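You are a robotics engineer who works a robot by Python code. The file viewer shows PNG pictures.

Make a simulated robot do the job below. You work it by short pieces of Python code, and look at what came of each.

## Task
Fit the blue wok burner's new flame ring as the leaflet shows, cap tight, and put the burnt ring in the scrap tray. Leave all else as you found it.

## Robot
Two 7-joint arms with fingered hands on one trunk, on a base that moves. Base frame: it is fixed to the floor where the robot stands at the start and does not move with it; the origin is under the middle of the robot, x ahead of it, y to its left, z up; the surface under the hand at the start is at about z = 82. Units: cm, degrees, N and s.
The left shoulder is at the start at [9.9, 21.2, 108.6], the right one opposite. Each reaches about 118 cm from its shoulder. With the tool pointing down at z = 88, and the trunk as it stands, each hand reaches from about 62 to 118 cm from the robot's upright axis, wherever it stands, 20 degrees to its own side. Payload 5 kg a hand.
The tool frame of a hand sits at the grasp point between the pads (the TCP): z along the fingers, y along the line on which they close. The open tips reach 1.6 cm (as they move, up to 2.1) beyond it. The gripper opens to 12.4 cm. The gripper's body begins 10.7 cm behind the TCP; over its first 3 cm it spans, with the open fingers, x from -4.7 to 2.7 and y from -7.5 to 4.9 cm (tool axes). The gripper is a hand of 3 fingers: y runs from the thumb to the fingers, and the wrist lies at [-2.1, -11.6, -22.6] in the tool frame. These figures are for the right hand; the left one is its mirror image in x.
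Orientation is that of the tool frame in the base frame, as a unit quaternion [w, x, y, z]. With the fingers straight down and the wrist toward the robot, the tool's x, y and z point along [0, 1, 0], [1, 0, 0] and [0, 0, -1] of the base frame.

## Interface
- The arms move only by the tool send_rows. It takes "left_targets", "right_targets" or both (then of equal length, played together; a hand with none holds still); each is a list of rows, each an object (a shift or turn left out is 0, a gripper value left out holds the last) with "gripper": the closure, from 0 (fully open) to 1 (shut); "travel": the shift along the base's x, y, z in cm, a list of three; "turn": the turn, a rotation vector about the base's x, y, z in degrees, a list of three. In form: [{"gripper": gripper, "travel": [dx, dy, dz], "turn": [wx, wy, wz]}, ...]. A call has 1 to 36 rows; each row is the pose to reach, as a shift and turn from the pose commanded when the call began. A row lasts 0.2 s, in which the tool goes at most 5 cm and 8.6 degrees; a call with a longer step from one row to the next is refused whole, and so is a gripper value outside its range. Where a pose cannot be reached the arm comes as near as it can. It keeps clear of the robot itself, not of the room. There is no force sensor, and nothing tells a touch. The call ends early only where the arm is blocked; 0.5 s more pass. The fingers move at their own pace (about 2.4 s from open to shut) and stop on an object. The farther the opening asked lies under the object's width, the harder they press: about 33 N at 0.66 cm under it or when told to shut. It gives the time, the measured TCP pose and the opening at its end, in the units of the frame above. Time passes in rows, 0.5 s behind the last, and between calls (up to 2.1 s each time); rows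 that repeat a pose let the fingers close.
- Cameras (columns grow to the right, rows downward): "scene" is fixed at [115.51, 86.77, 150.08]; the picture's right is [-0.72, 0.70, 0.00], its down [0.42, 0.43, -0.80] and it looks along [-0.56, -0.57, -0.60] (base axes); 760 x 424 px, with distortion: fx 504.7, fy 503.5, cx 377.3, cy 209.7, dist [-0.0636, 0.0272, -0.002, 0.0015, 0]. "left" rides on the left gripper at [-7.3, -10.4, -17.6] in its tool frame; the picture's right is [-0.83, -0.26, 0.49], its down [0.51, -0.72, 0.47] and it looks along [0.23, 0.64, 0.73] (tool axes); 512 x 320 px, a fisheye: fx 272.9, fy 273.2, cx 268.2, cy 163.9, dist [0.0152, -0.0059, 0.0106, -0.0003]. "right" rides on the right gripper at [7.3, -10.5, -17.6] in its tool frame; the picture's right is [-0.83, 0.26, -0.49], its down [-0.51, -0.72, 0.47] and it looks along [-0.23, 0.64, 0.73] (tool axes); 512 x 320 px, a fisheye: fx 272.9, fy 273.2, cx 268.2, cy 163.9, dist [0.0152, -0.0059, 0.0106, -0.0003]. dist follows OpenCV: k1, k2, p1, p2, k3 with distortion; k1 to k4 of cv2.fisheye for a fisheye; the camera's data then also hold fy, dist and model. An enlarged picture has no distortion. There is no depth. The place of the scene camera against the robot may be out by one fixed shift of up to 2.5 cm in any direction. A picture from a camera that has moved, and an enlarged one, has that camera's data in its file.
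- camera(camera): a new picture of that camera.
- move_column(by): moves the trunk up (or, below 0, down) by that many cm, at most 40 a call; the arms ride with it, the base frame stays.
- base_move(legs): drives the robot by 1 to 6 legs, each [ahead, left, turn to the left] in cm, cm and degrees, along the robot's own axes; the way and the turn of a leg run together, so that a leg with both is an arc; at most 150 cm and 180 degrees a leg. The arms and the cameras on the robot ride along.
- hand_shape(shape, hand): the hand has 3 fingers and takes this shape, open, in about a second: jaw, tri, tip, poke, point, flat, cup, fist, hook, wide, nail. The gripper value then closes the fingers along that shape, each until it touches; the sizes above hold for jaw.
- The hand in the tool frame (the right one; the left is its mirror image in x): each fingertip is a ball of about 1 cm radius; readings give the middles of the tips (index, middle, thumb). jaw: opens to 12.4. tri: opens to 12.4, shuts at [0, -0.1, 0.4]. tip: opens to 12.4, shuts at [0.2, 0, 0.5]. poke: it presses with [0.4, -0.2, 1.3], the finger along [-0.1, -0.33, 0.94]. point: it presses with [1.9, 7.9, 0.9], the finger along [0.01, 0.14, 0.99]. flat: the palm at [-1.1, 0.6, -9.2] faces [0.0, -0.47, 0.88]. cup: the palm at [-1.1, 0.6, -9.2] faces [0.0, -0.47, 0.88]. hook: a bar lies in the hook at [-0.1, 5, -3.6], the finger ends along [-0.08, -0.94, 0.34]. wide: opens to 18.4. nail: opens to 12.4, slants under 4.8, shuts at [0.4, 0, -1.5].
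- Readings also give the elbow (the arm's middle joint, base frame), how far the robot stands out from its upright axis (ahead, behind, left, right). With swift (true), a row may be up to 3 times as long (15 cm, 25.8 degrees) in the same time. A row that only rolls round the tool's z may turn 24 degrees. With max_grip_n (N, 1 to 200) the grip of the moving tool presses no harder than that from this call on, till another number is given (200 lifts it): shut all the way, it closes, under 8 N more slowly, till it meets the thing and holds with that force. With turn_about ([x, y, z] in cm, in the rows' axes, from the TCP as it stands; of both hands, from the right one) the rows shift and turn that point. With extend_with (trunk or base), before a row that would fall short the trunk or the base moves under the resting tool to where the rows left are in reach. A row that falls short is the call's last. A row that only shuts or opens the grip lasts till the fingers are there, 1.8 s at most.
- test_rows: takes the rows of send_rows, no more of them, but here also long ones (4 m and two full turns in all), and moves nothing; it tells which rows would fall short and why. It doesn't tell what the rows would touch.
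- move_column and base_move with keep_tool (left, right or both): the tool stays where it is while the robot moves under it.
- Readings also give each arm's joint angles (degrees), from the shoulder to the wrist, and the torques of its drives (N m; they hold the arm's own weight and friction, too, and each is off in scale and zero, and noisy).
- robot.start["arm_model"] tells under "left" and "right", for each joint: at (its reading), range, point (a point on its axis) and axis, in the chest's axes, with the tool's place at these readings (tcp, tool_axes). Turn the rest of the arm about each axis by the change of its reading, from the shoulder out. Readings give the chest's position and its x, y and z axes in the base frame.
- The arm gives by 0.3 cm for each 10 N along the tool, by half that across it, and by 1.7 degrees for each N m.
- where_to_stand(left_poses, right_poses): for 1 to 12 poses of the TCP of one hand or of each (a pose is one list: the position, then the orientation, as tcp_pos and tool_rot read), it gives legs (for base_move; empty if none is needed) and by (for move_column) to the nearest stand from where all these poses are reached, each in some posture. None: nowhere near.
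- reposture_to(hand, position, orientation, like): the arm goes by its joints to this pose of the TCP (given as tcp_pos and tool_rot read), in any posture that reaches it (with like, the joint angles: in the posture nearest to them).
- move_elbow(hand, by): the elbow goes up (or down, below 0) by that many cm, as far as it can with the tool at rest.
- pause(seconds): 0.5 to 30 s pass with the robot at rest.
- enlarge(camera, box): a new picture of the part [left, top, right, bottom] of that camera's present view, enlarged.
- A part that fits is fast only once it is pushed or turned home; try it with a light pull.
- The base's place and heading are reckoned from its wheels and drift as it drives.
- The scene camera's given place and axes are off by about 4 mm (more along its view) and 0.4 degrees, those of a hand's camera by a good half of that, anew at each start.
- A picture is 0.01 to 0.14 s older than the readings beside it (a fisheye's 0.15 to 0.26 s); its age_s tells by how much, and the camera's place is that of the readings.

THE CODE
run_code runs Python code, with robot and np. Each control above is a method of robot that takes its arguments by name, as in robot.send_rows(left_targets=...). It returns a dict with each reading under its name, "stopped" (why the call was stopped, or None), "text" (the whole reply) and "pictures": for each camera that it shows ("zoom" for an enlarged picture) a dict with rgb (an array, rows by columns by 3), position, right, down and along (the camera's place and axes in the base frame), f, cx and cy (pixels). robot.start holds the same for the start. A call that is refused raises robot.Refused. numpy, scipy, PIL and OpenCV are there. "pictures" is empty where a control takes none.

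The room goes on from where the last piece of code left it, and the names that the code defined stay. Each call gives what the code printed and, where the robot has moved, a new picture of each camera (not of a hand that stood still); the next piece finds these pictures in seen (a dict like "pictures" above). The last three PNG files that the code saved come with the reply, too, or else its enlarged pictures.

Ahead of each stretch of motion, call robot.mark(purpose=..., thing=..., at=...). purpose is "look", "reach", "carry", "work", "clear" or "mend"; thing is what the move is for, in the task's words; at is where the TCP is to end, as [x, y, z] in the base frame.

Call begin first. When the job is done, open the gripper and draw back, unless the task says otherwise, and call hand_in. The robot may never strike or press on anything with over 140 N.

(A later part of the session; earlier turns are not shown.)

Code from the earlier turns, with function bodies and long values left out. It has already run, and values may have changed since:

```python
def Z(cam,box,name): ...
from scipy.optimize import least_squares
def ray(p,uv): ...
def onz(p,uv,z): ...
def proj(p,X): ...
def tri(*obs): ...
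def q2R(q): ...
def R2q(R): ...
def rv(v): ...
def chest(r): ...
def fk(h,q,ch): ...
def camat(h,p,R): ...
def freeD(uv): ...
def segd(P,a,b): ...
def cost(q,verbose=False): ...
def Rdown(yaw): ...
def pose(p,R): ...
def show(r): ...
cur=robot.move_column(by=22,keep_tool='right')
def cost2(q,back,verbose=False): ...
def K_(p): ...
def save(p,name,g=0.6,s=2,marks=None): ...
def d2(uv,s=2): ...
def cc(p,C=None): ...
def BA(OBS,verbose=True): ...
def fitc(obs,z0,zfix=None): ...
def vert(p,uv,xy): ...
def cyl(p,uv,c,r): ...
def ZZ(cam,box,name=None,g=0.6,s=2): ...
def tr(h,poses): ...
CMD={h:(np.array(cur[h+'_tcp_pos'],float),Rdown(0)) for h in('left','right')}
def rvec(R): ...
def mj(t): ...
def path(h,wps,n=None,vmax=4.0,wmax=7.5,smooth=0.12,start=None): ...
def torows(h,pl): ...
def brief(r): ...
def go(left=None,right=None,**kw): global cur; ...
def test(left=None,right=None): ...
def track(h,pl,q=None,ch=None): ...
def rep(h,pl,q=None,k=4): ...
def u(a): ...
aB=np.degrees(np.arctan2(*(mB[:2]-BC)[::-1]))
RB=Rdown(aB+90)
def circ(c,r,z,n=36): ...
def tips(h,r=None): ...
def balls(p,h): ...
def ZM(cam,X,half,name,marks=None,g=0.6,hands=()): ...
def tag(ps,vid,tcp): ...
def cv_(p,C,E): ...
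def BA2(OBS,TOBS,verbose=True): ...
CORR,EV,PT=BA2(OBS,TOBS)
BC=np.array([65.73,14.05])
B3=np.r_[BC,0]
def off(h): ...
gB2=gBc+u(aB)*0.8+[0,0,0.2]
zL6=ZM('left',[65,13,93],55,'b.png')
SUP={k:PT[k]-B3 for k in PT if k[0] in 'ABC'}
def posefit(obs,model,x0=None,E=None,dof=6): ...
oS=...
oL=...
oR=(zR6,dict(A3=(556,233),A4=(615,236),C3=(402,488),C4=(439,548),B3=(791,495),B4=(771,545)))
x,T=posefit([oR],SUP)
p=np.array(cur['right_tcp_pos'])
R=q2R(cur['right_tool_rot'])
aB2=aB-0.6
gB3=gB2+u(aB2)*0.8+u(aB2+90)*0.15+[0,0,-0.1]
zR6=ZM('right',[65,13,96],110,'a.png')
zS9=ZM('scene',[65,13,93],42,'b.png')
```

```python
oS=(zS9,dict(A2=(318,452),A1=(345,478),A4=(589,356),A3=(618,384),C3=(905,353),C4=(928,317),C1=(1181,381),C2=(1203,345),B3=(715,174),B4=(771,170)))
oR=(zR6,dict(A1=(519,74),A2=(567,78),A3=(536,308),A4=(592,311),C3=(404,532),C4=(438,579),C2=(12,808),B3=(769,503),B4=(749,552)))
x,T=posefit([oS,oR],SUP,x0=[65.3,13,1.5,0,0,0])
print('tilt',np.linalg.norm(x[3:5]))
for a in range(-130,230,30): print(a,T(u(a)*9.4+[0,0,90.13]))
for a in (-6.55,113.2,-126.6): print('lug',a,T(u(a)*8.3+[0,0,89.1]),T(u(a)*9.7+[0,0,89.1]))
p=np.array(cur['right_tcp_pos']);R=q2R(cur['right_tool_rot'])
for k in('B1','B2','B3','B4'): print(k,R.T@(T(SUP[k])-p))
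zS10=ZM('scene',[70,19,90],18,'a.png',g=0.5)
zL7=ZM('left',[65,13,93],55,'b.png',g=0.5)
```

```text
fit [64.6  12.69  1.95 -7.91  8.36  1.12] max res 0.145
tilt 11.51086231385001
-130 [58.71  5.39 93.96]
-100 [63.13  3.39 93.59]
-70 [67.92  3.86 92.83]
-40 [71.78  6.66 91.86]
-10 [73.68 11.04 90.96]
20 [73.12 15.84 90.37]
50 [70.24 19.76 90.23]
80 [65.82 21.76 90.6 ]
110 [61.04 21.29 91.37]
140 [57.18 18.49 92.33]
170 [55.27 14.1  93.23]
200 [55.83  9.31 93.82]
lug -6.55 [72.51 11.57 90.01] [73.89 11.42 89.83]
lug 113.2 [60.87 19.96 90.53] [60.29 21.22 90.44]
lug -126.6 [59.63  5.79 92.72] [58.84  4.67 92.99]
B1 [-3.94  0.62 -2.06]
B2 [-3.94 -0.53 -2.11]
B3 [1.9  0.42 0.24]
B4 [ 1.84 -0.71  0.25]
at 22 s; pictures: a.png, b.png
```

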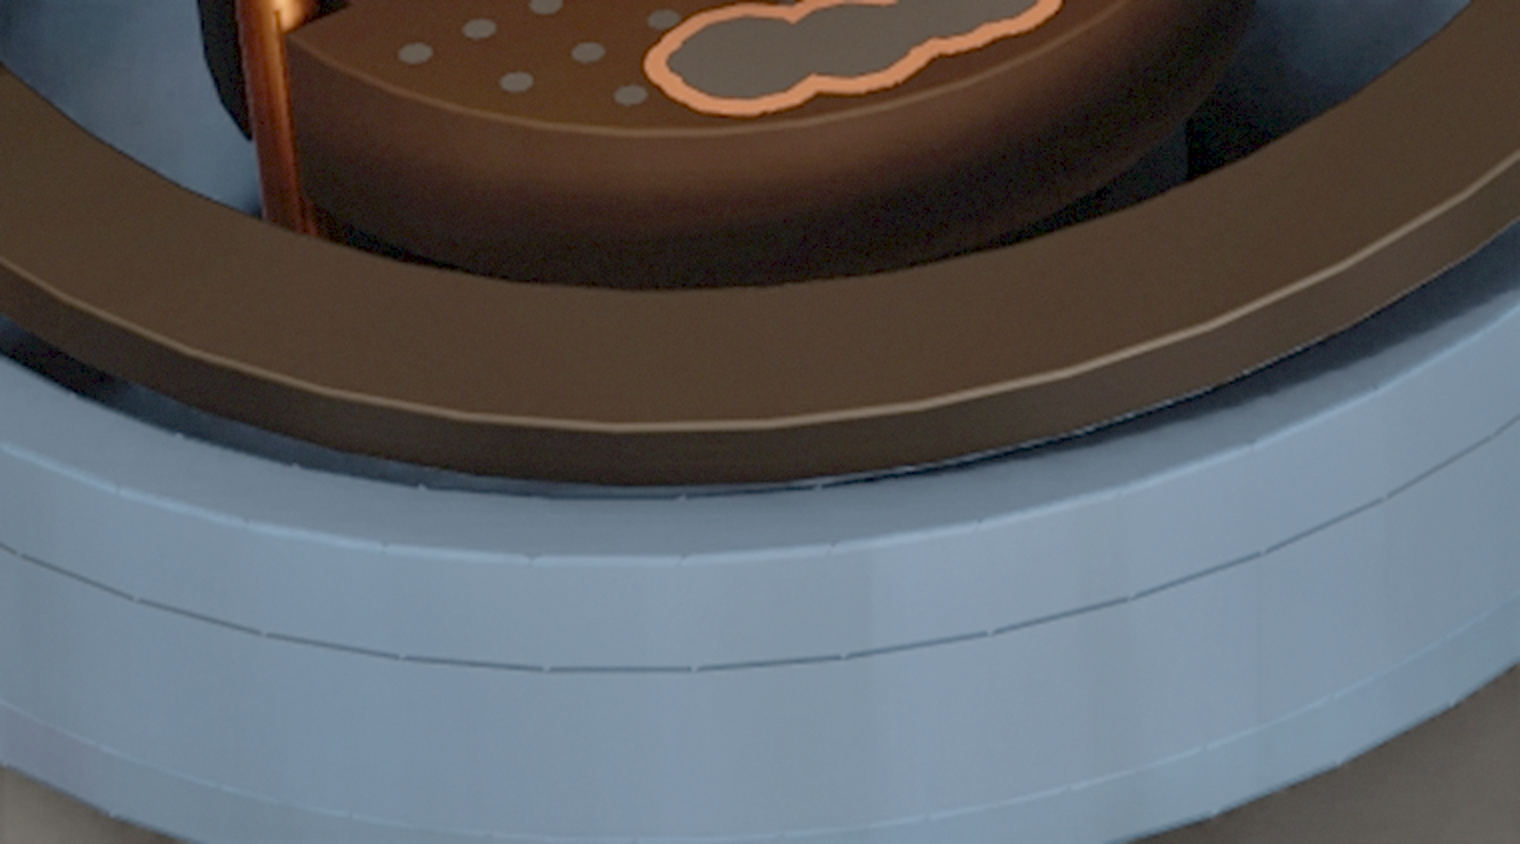

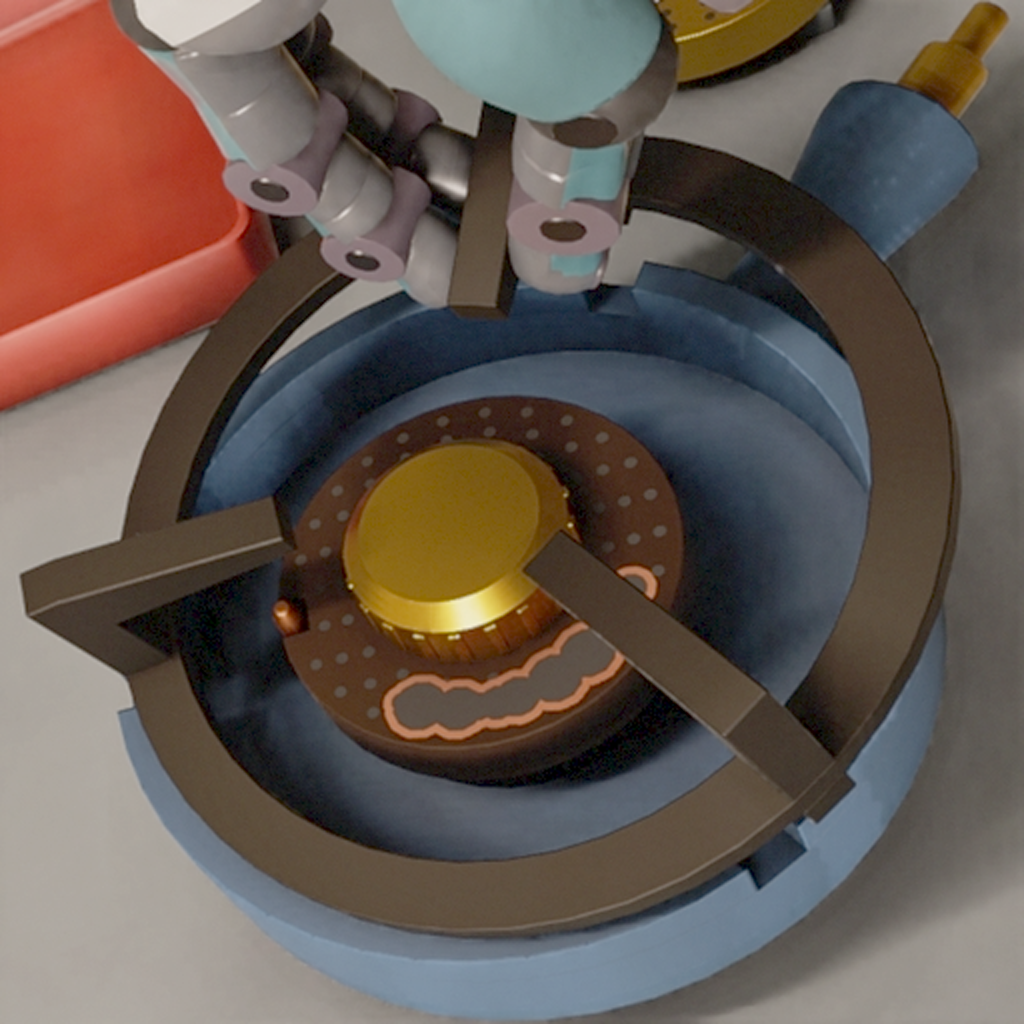

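```python
zL8=ZM('left',[70.5,19.5,90.3],22,'a.png',g=0.45)
zS11=ZM('scene',[74,12,90],12,'b.png',g=0.45)
zR7=ZM('right',[73,12.5,90],40,'c.png',g=0.4)
```

```text
at 22 s; pictures: a.png, b.png, c.png
```

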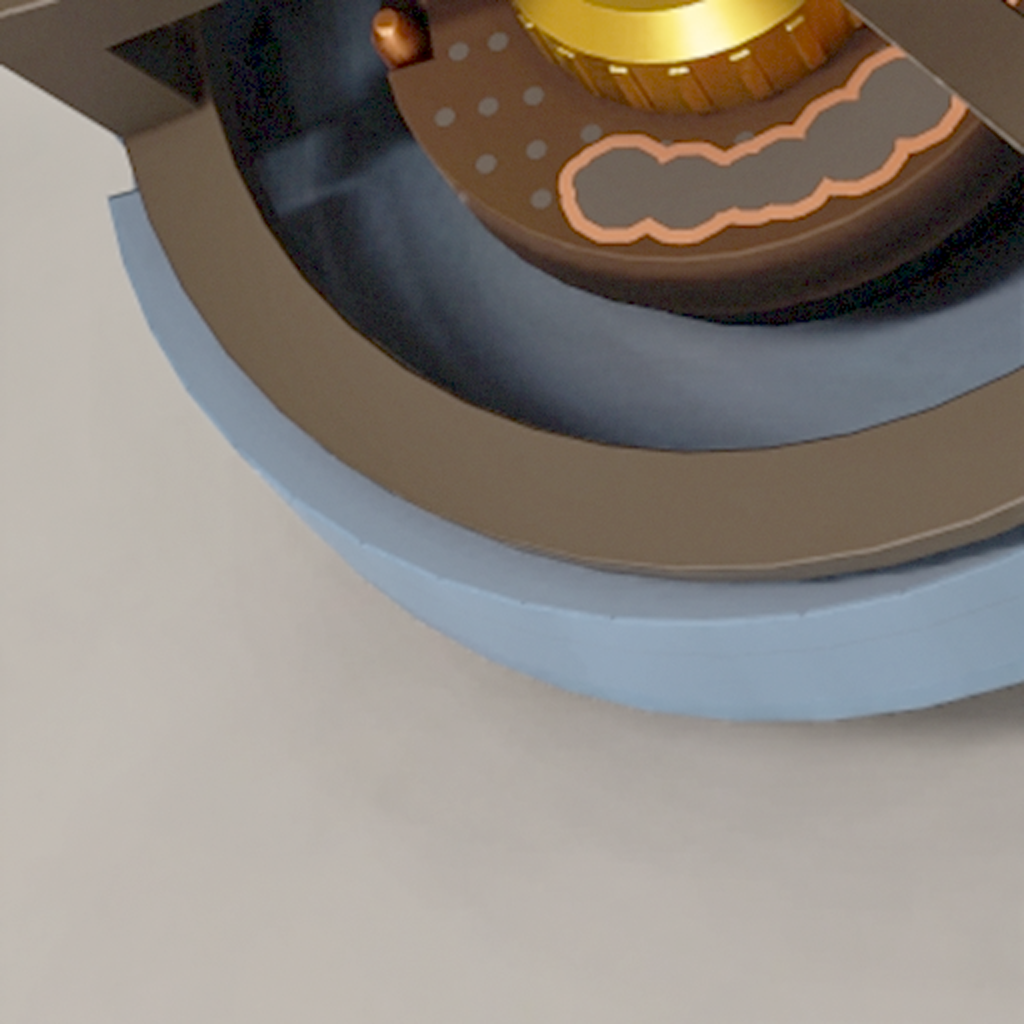

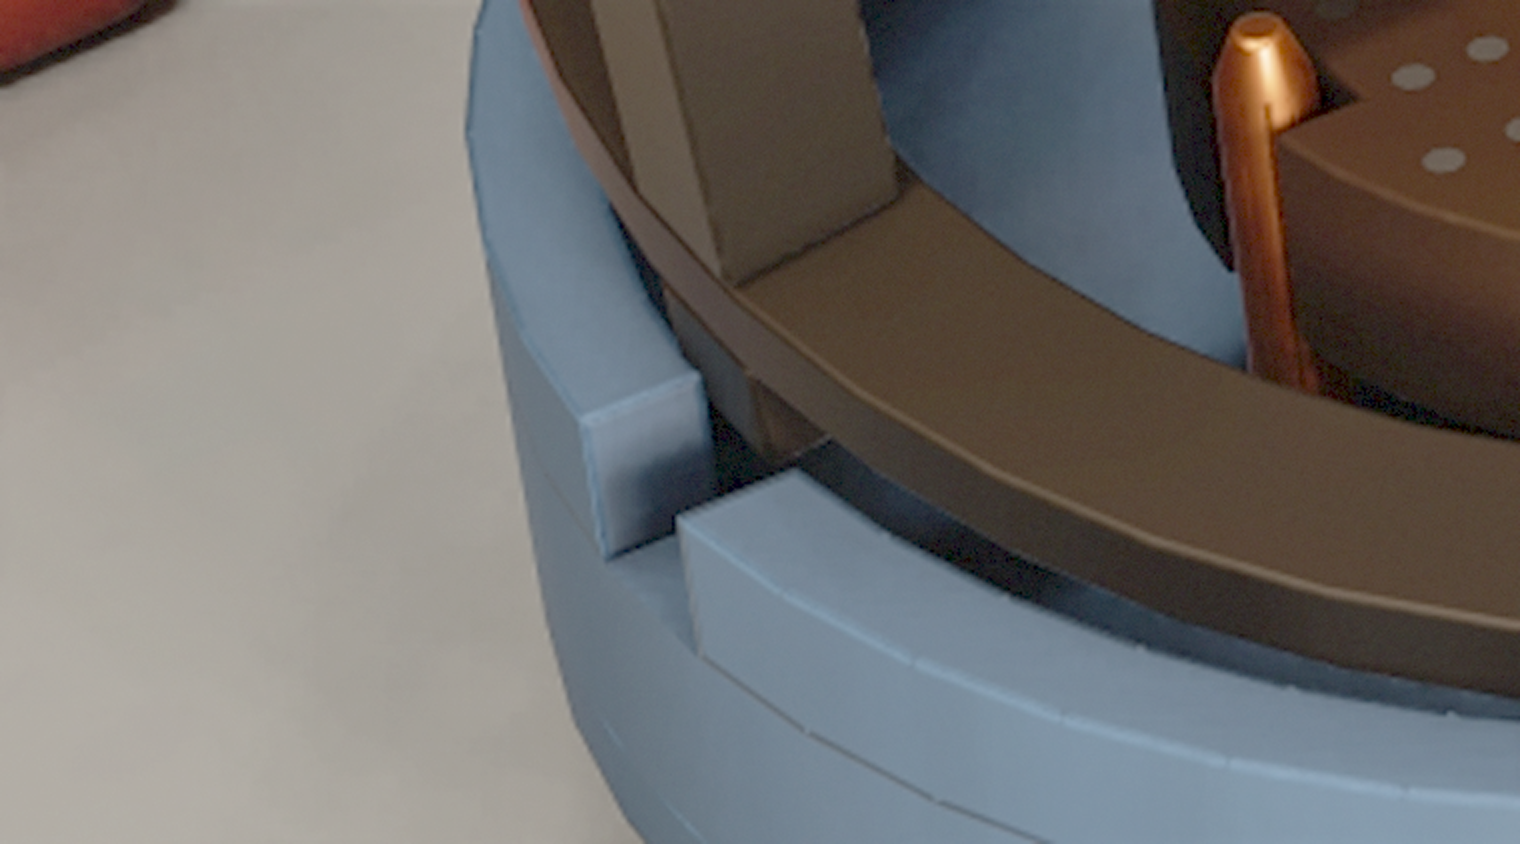

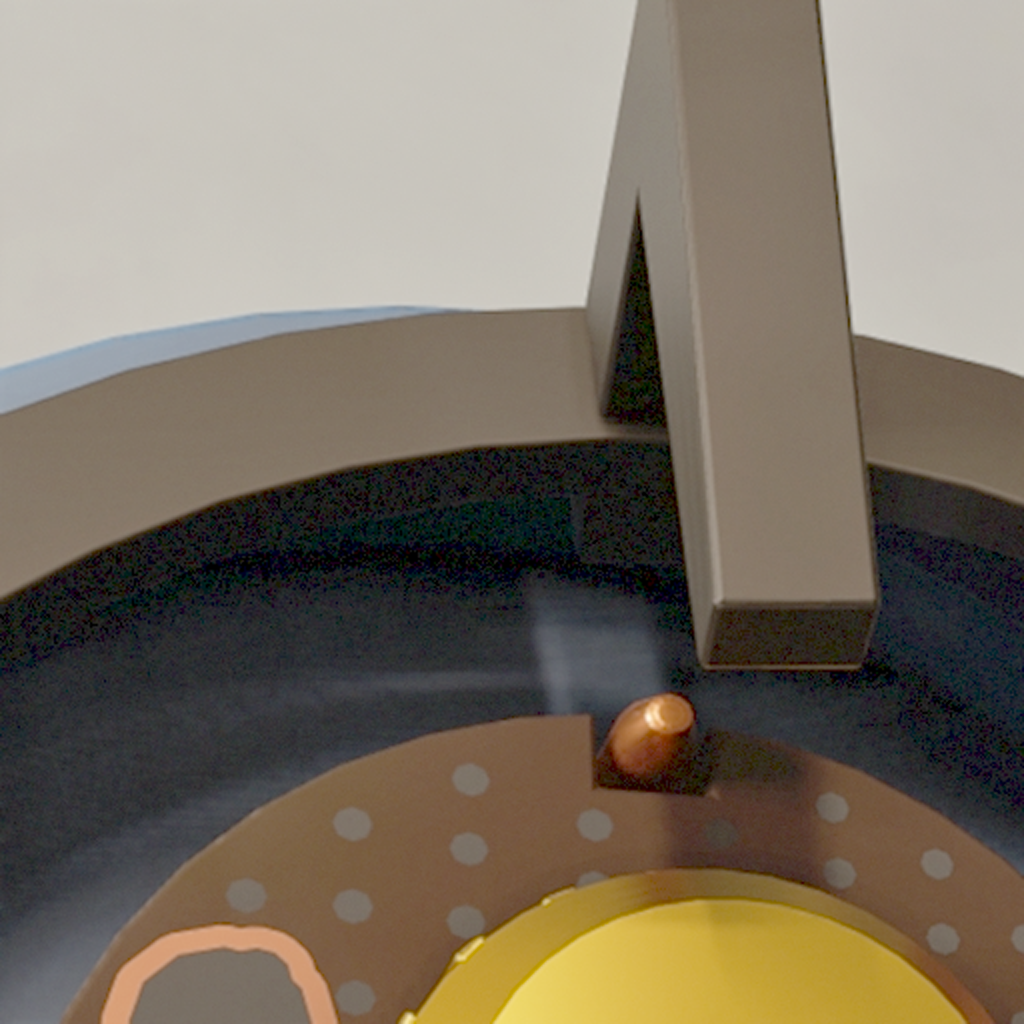

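```python
g4=gB3+[0,0,4.2]+u(50)*0.5
robot.mark(purpose='carry',thing='pan support',at=g4.tolist())
r=go(right=path('right',[(g4,RB)],vmax=0.8))
zR6=ZM('right',[65,13,97],110,'a.png')
zS9=ZM('scene',[65,13,94],42,'b.png')
```

```text
t 23.6 stopped None
left [ 70.05  34.87 119.98] err [ 0.05 -0.13 -0.02] rot err [ 0.01 -0.11  0.1 ] open 7.31 
  q [81.3, 50.3, -28.6, 89.2, 98.5, -102.1, -45.3] elbow [34.56, 57.09, 117.96] 
  tips [[-0.74, 4.69, 0.57], [1.54, 4.6, 0.54], [0.04, -4.81, 0.24]] tq [35.98, 13.89, 16.96, 8.17, 0.67, 0.76, 0.31]
right [62.35  9.01 98.33] err [ 0.08 -0.05 -0.03] rot err [-0.05  0.1   0.13] open 0.45 
  q [114.3, 12.7, -106.0, 109.1, -118.0, 100.4, -46.1] elbow [52.66, -28.3, 133.08] 
  tips [[0.83, 1.18, 0.45], [-1.51, 1.21, 0.4], [0.1, -1.39, 0.34]] tq [66.15, 1.76, 15.74, 0.21, -1.29, 0.68, 0.38]
chest [3.34, 0.03, 131.33] [0.21, 0.38, -0.1]
at 24 s; pictures: scene, right, a.png, b.png
```

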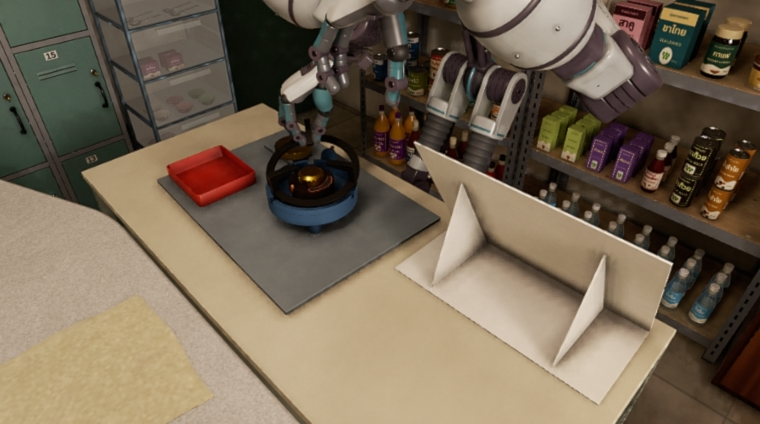

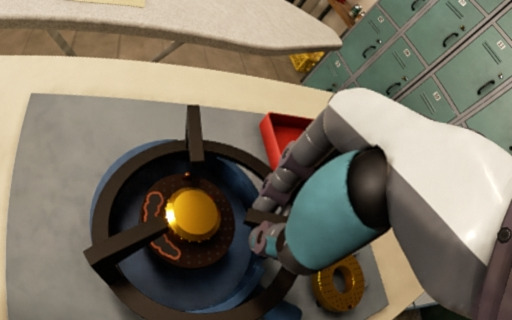

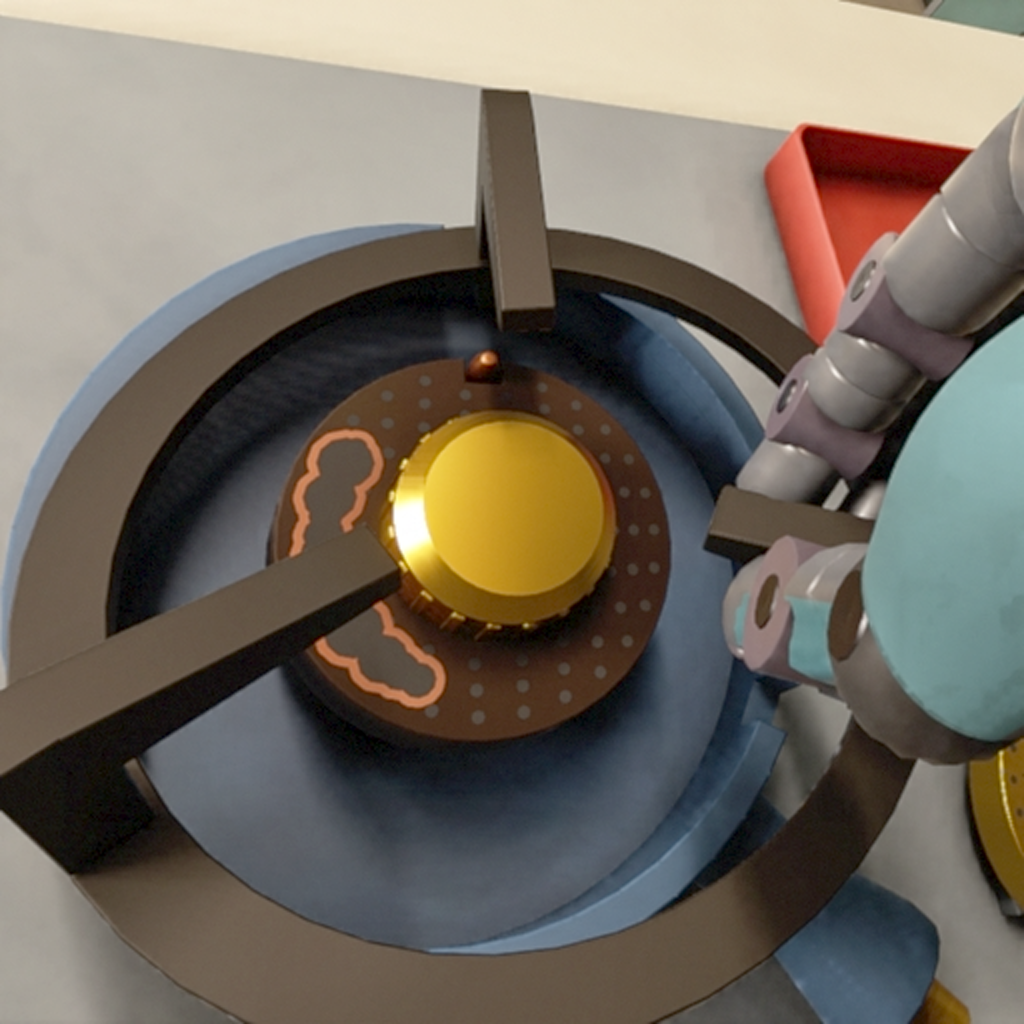

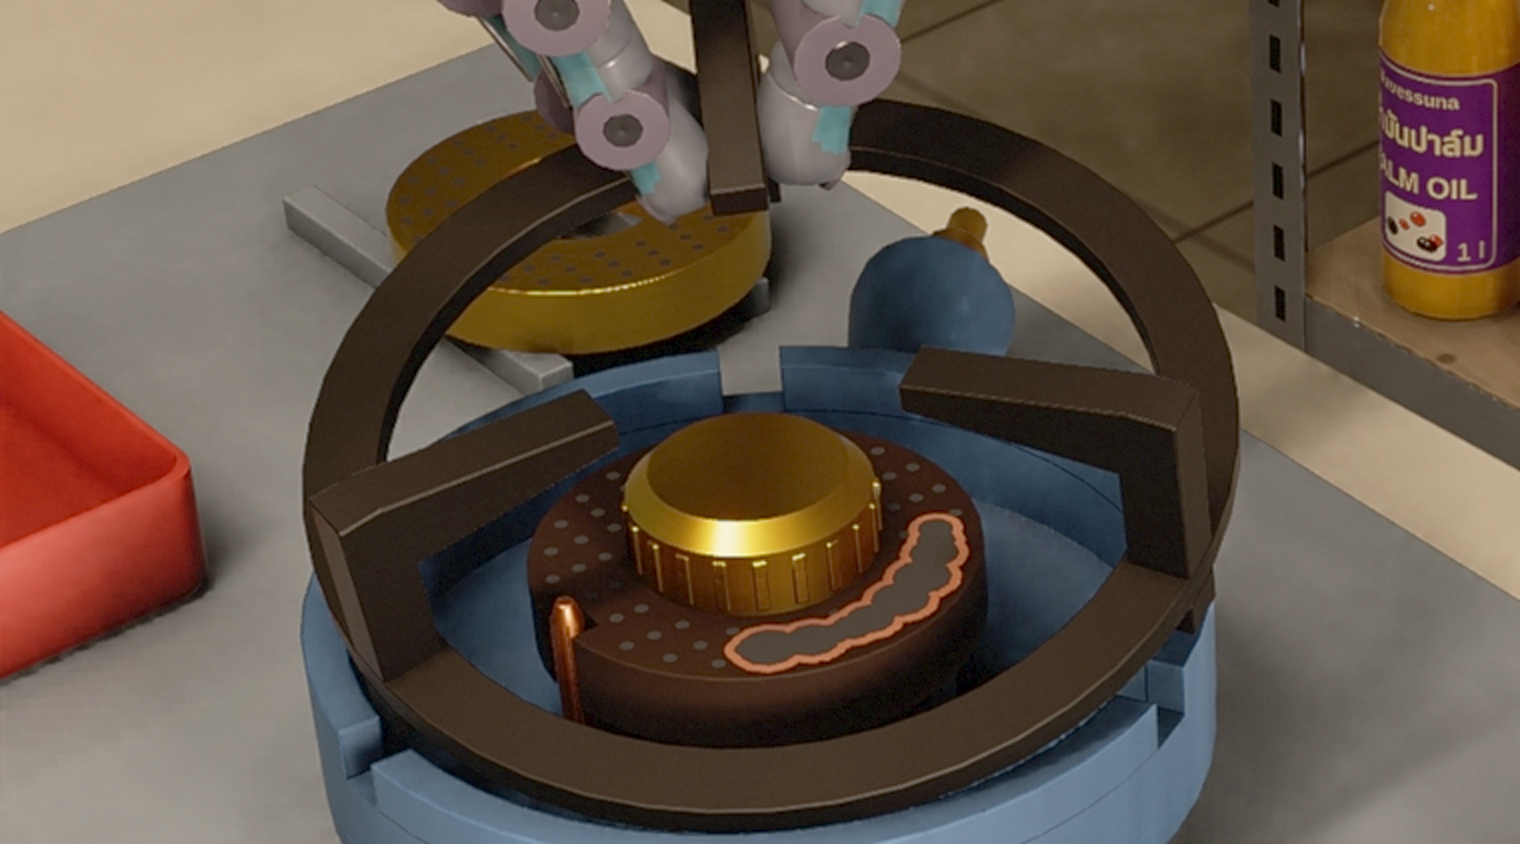

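```python
oS=(zS9,dict(A2=(311,501),A1=(338,529),A4=(582,390),A3=(612,419),C3=(900,386),C4=(922,347),C1=(1175,428),C2=(1197,390),B3=(711,193),B4=(765,187)))
oR=(zR6,dict(A1=(482,89),A2=(528,91),A3=(502,311),A4=(554,308),C3=(364,525),C4=(399,569),B3=(727,486),B4=(708,532)))
x,T=posefit([oS,oR],SUP,x0=[65.3,13,1.5,0,0,0])
print('tilt',np.linalg.norm(x[3:5]))
BC=np.array([65.35,12.97]);B3=np.r_[BC,0]
def pol(P): return np.array([np.hypot(*(P[:2]-BC)),np.degrees(np.arctan2(*(P[:2]-BC)[::-1])),P[2]])
for a in range(0,110,15): print(a,pol(T(u(a)*9.8+[0,0,90.13])))
for a in (-6.55,113.2,-126.6): print('lug',a,pol(T(u(a)*8.6+[0,0,89.1])),pol(T(u(a)*9.7+[0,0,89.1])))
p=np.array(cur['right_tcp_pos']);R=q2R(cur['right_tool_rot'])
for k in('B1','B2','B3','B4'): print(k,R.T@(T(SUP[k])-p))
print('rim',[pol(P) for P in onz(cc(zS9),d2([(338,729),(378,714),(372,769),(409,750),(1157,707),(1122,695),(1186,669),(1154,658),(719,351),(780,346)]),90.13)])
zL8=ZM('left',[70.5,19.5,90.3],22,'a.png',g=0.45)
zS10=ZM('scene',[70,19,90],18,'b.png',g=0.5)
```

```text
fit [ 64.7   12.94   2.59 -10.77  12.63   0.13] max res 0.097
tilt 16.600973906141977
0 [ 8.73 -2.43 90.62]
15 [ 8.61 14.31 90.23]
30 [ 8.59 31.36 90.  ]
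45 [ 8.68 48.38 89.97]
60 [ 8.89 65.04 90.12]
75 [ 9.17 81.08 90.45]
90 [ 9.5  96.41 90.94]
105 [  9.81 111.07  91.56]
lug -6.55 [  7.45 -11.62  90.09] [  8.53 -11.12  89.88]
lug 113.2 [  8.73 121.41  91.04] [  9.81 120.58  90.95]
lug -126.6 [   9.21 -129.88   94.16] [  10.27 -129.48   94.47]
B1 [-3.54  0.51 -2.45]
B2 [-3.51 -0.63 -2.53]
B3 [2.07 0.36 0.37]
B4 [ 2.04 -0.78  0.34]
rim [array([  9.71, -11.75,  90.13]), array([  8.81, -12.  ,  90.13]), array([ 9.82, -2.05, 90.13]), array([ 8.91, -2.3 , 90.13]), array([  9.7 , 107.48,  90.13]), array([  8.85, 107.66,  90.13]), array([  9.67, 116.06,  90.13]), array([  8.89, 117.02,  90.13]), array([   9.48, -122.63,   90.13]), array([   9.5 , -130.99,   90.13])]
at 24 s; pictures: a.png, b.png
```

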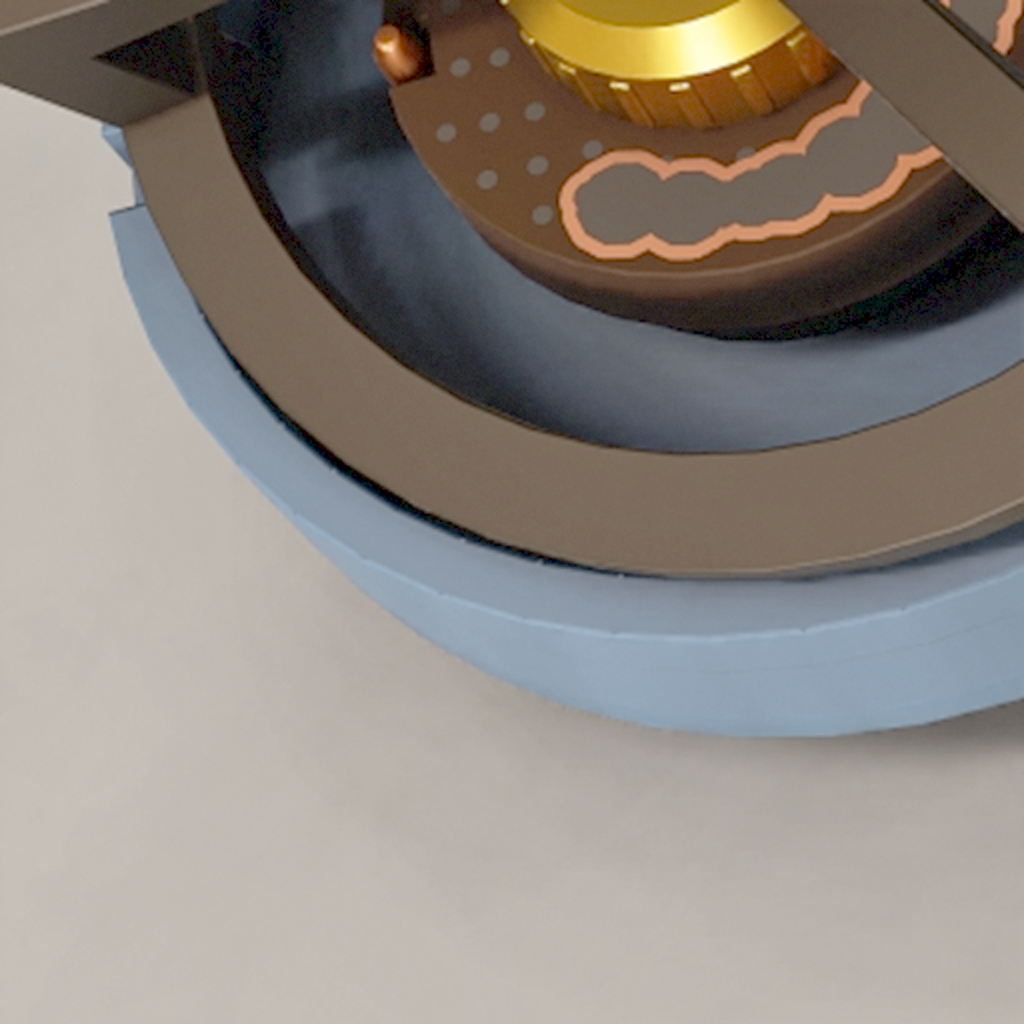

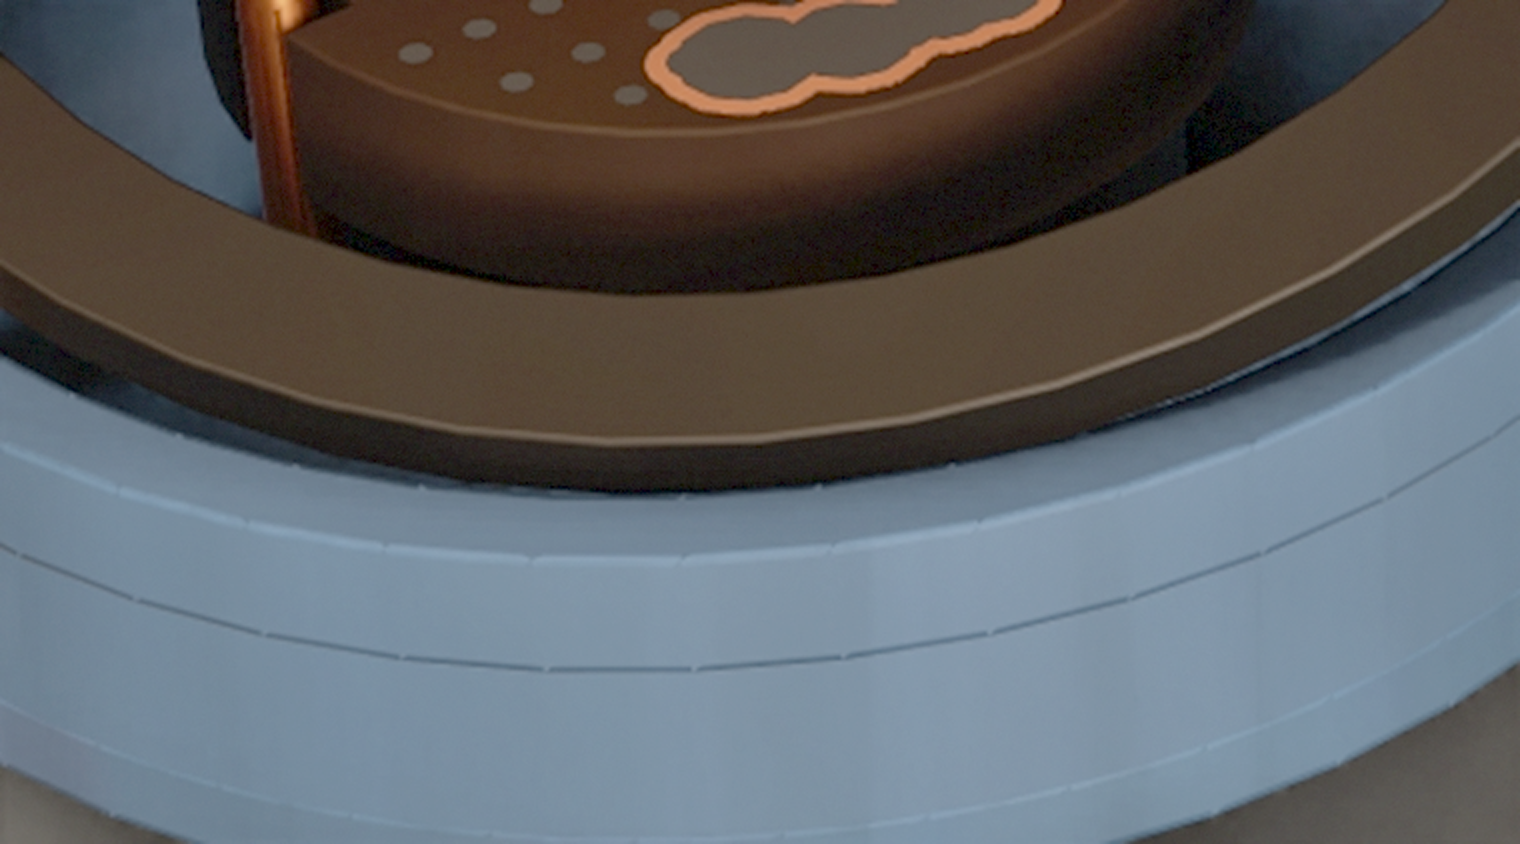

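```python
axT=np.array([-10.77,12.63,0]);axT/=np.linalg.norm(axT)
pv=B3+u(42)*8.65+[0,0,90.1]
def swing(a,P): return rv(-axT*a)@(P-pv)+pv
for a in (7,9,10):
    print(a,[pol(swing(a,T(u(b)*9.7+[0,0,89.1]))) for b in(-6.55,113.2,-126.6)],swing(a,T(np.array([0,0,90.13]))))
    print('   ',[pol(swing(a,T(u(b)*9.8+[0,0,90.13])))[[0,2]] for b in(0,15,30,45,60,75)])
p0,R0_=CMD['right']
pr=[(swing(a,p0),rv(-axT*a*1.15)@R0_,1.0) for a in 9.5*mj(np.linspace(0,1,9)[1:])]
test(right=pr)
robot.mark(purpose='mend',thing='pan support',at=pr[-1][0].tolist())
r=go(right=pr)
zR6=ZM('right',[65,13,95],110,'a.png')
zS9=ZM('scene',[65,13,92.5],42,'b.png')
```

```text
7 [array([  8.56, -10.85,  89.47]), array([  9.81, 120.88,  90.1 ]), array([  10.65, -129.85,   92.15])] [64.32 12.62 91.59]
    [array([ 8.7 , 90.35]), array([ 8.6 , 90.11]), array([ 8.6 , 89.98]), array([ 8.7 , 89.96]), array([ 8.89, 90.05]), array([ 9.15, 90.24])]
9 [array([  8.58, -10.72,  89.36]), array([  9.81, 120.86,  89.85]), array([  10.71, -129.9 ,   91.48])] [64.28 12.59 91.25]
    [array([ 8.69, 90.27]), array([ 8.6 , 90.08]), array([ 8.6 , 89.98]), array([ 8.7 , 89.96]), array([ 8.89, 90.03]), array([ 9.15, 90.18])]
10 [array([  8.58, -10.65,  89.3 ]), array([  9.81, 120.82,  89.73]), array([  10.73, -129.92,   91.15])] [64.27 12.57 91.08]
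    [array([ 8.69, 90.23]), array([ 8.6 , 90.07]), array([ 8.61, 89.98]), array([ 8.71, 89.96]), array([ 8.89, 90.02]), array([ 9.15, 90.15])]
8 every row is in reach
t 25.4 stopped None
left [ 70.04  34.83 119.98] err [ 0.04 -0.17 -0.02] rot err [ 0.01 -0.11  0.1 ] open 7.31 
  q [81.3, 50.3, -28.6, 89.2, 98.5, -102.1, -45.3] elbow [34.56, 57.09, 117.96] 
  tips [[-0.74, 4.69, 0.57], [1.54, 4.6, 0.54], [0.04, -4.81, 0.24]] tq [37.08, 13.82, 16.81, 8.32, 0.67, 0.85, 0.36]
right [61.28  8.36 96.15] err [-0.1   0.06  0.14] rot err [ 0.14  0.14 -0.37] open 0.38 
  q [112.0, 16.2, -108.7, 116.3, -129.4, 97.5, -35.8] elbow [52.01, -30.71, 130.75] 
  tips [[0.67, 1.16, 0.51], [-1.59, 1.18, 0.52], [-0.01, -1.37, 0.31]] tq [63.98, 1.2, 14.78, 1.36, -1.48, 0.73, 0.24]
chest [3.34, -0.01, 131.33] [0.21, 0.38, -0.1]
at 25 s; pictures: scene, right, a.png, b.png
```

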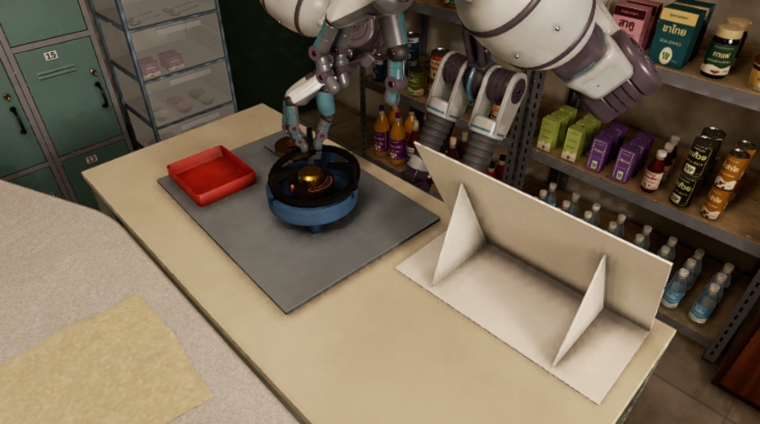

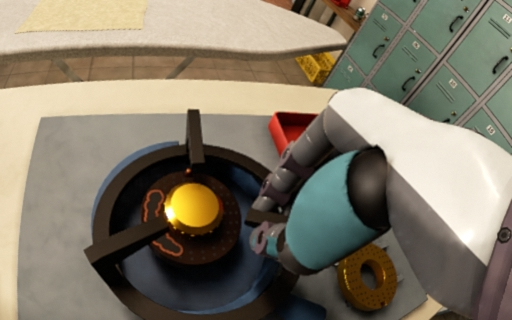

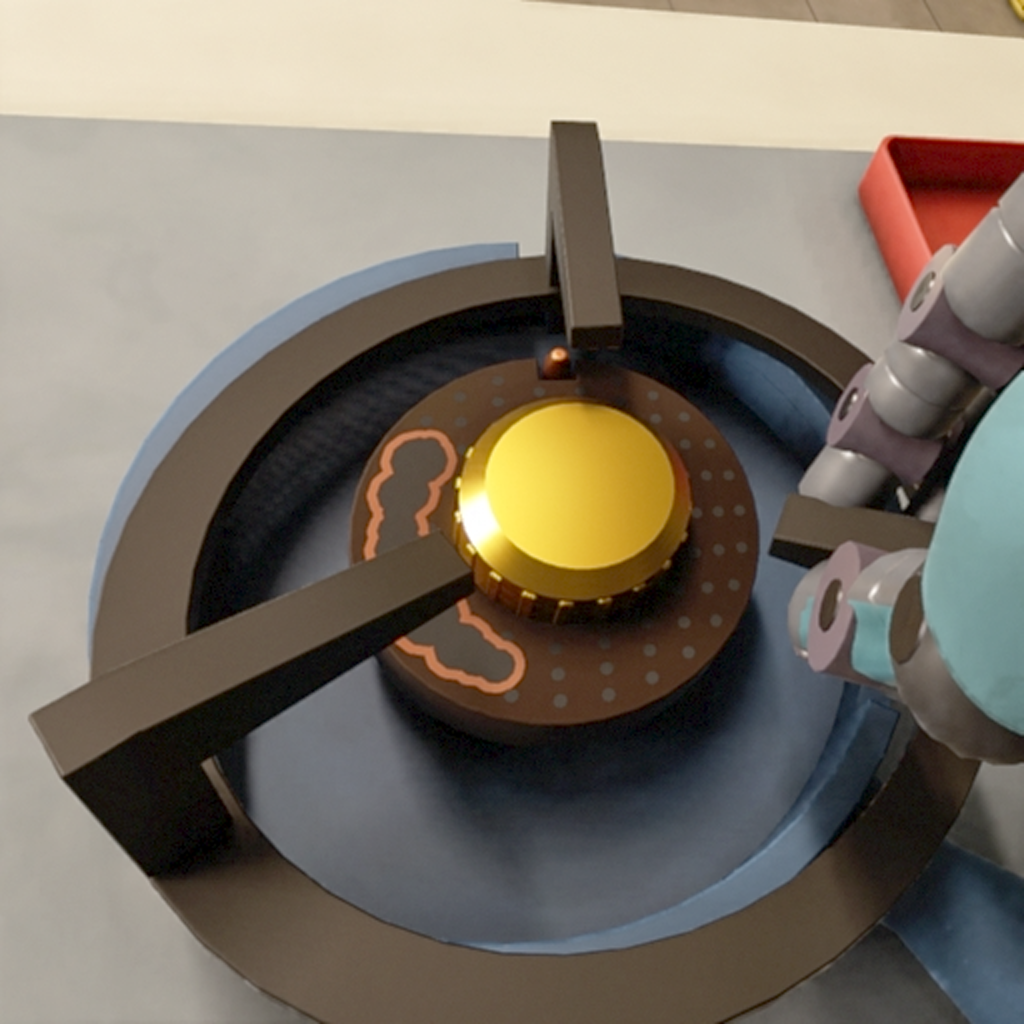

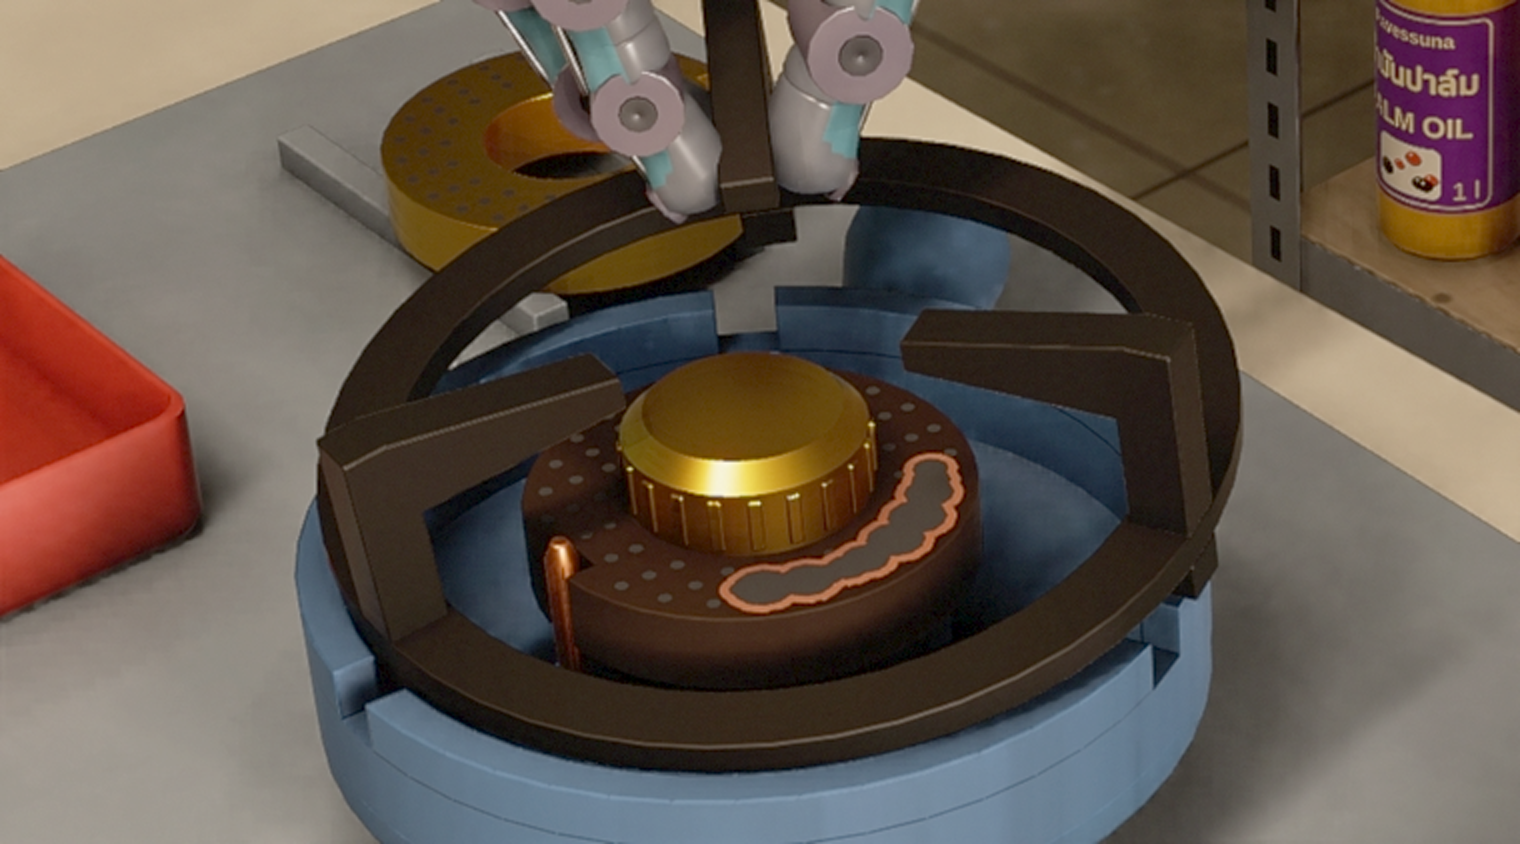

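```python
oS=(zS9,dict(A2=(318,440),A1=(344,467),A4=(590,353),A3=(620,381),C3=(901,345),C4=(924,310),C1=(1167,358),C2=(1190,324),B3=(721,184),B4=(774,178)))
oR=(zR6,dict(A1=(552,122),A2=(597,122),A3=(571,329),A4=(622,326),C3=(439,532),C4=(472,571),C1=(29,717),C2=(63,778),B3=(790,495),B4=(773,540)))
x,T=posefit([oS,oR],SUP,x0=[65.3,13,1.5,0,0,0])
print('tilt',np.linalg.norm(x[3:5]))
for a in range(0,110,15): print(a,pol(T(u(a)*9.8+[0,0,90.13])))
for a in (-6.55,113.2,-126.6): print('lug',a,pol(T(u(a)*8.6+[0,0,89.1])),pol(T(u(a)*9.7+[0,0,89.1])))
p=np.array(cur['right_tcp_pos']);R=q2R(cur['right_tool_rot'])
for k in('B1','B2','B3','B4'): print(k,R.T@(T(SUP[k])-p))
print('rim',[pol(P) for P in onz(cc(zS9),d2([(333,669),(373,655),(367,708),(404,689),(1151,646),(1181,608),(713,290),(775,286)]),90.13)])
print(T(np.array([0,0,90.13])))
```

```text
fit [64.26 12.52  1.05 -3.34  7.21 -0.15] max res 0.089
tilt 7.946881175531356
0 [ 8.54 -3.74 89.96]
15 [ 8.43 13.57 89.86]
30 [ 8.42 31.03 89.84]
45 [ 8.53 48.37 89.92]
60 [ 8.75 65.3  90.08]
75 [ 9.03 81.67 90.32]
90 [ 9.37 97.41 90.62]
105 [  9.71 112.55  90.96]
lug -6.55 [  7.32 -12.53  89.16] [  8.41 -11.8   89.03]
lug 113.2 [  8.73 122.56  90.13] [  9.81 121.5   90.13]
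lug -126.6 [   9.8  -130.82   91.22] [  10.89 -130.39   91.35]
B1 [-3.64  0.91 -2.4 ]
B2 [-3.6  -0.23 -2.52]
B3 [1.89 0.67 0.57]
B4 [ 1.87 -0.47  0.5 ]
rim [array([  9.7 , -11.73,  90.13]), array([  8.82, -11.77,  90.13]), array([ 9.79, -2.21, 90.13]), array([ 8.88, -2.47, 90.13]), array([  9.66, 107.59,  90.13]), array([  9.65, 116.25,  90.13]), array([   9.51, -122.53,   90.13]), array([   9.49, -131.  ,   90.13])]
[64.15 12.47 91.19]
at 25 s; pictures: none, as the robot has not moved
```

```python
ZR=np.array([0,0,91.])
def Tm(x): 
    M=np.eye(4);M[:3,:3]=rv(x[3:]);M[:3,3]=ZR+x[:3]-M[:3,:3]@ZR;return M
def ap(M,P): return M[:3,:3]@P+M[:3,3]
def state(cxy,zA,zB,zC,yaw):
    def f(y):
        M=Tm(np.r_[y,yaw]);c=ap(M,np.array([0,0,89.6]))
        return [c[0]-cxy[0],c[1]-cxy[1],ap(M,u(-6.55)*9.8+[0,0,90.13])[2]-zA,ap(M,u(-126.6)*9.2+[0,0,89.1])[2]-zB,ap(M,u(113.2)*9.2+[0,0,89.1])[2]-zC]
    return np.r_[least_squares(f,np.r_[cxy,0,0,0]).x,yaw]
Mc=Tm(x);c0=ap(Mc,np.array([0,0,89.6]))[:2];print(c0)
def handfor(xs,Mc,base):
    D=Tm(xs)@np.linalg.inv(Mc);return ap(D,base[0]),D[:3,:3]@base[1]
d=BC-c0;lat=(d@u(83)[:2]);print(lat,d@u(-7)[:2])
sts=[state(c0,90.2,90.3,90.13,-0.4),state(c0+u(83)[:2]*lat,90.2,90.3,90.13,-0.5),state(BC,90.2,90.3,90.13,-0.5)]
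base=CMD['right'];W=[handfor(s,Mc,base) for s in sts]
for s,w in zip(sts,W): print(s,w[0],[pol(ap(Tm(s),u(a)*9.7+[0,0,89.1])) for a in(-6.55,113.2,-126.6)])
pr=path('right',W,vmax=0.3,wmax=1.5,smooth=0.05);print(len(pr))
robot.mark(purpose='mend',thing='pan support',at=W[-1][0].tolist())
r=go(right=pr)
zR6=ZM('right',[65,13,95],110,'a.png')
zS9=ZM('scene',[65,13,92],42,'b.png')
```

```text
[64.09 12.44]
0.6774623895746336 1.1905907773202282
[64.19 12.44  0.78 -0.11  4.2  -0.4 ] [61.08  8.03 95.34] [array([  8.47, -11.59,  89.18]), array([  9.81, 120.97,  90.14]), array([  10.92, -130.72,   90.32])]
[64.27 13.12  0.78 -0.1   4.2  -0.5 ] [61.15  8.71 95.34] [array([ 8.45, -7.12, 89.18]), array([ 10.35, 118.57,  90.14]), array([  10.36, -132.89,   90.32])]
[65.45 12.97  0.78 -0.1   4.2  -0.5 ] [62.33  8.56 95.34] [array([ 9.64, -7.1 , 89.18]), array([  9.71, 112.85,  90.14]), array([   9.71, -127.2 ,   90.32])]
13
t 28.2 stopped None
left [ 69.93  34.81 120.16] err [-0.07 -0.19  0.16] rot err [ 0.02 -0.23  0.1 ] open 7.31 
  q [81.3, 50.3, -28.6, 89.2, 98.5, -102.1, -45.3] elbow [34.56, 57.09, 117.96] 
  tips [[-0.74, 4.69, 0.57], [1.54, 4.6, 0.54], [0.04, -4.81, 0.24]] tq [37.2, 12.41, 16.71, 8.03, 0.79, 0.77, 0.32]
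right [61.88  8.48 95.7 ] err [-0.45 -0.08  0.36] rot err [0.16 0.27 0.27] open 0.4 
  q [111.0, 17.1, -109.5, 117.3, -133.9, 96.0, -32.8] elbow [51.97, -32.1, 129.87] 
  tips [[0.73, 1.06, 0.51], [-1.59, 1.18, 0.52], [-0.24, -1.43, 0.34]] tq [64.81, 2.37, 14.57, -4.08, -3.06, 0.21, 0.59]
chest [3.19, -0.1, 131.3] [0.21, 0.38, -0.1]
at 28 s; pictures: scene, right, a.png, b.png
```

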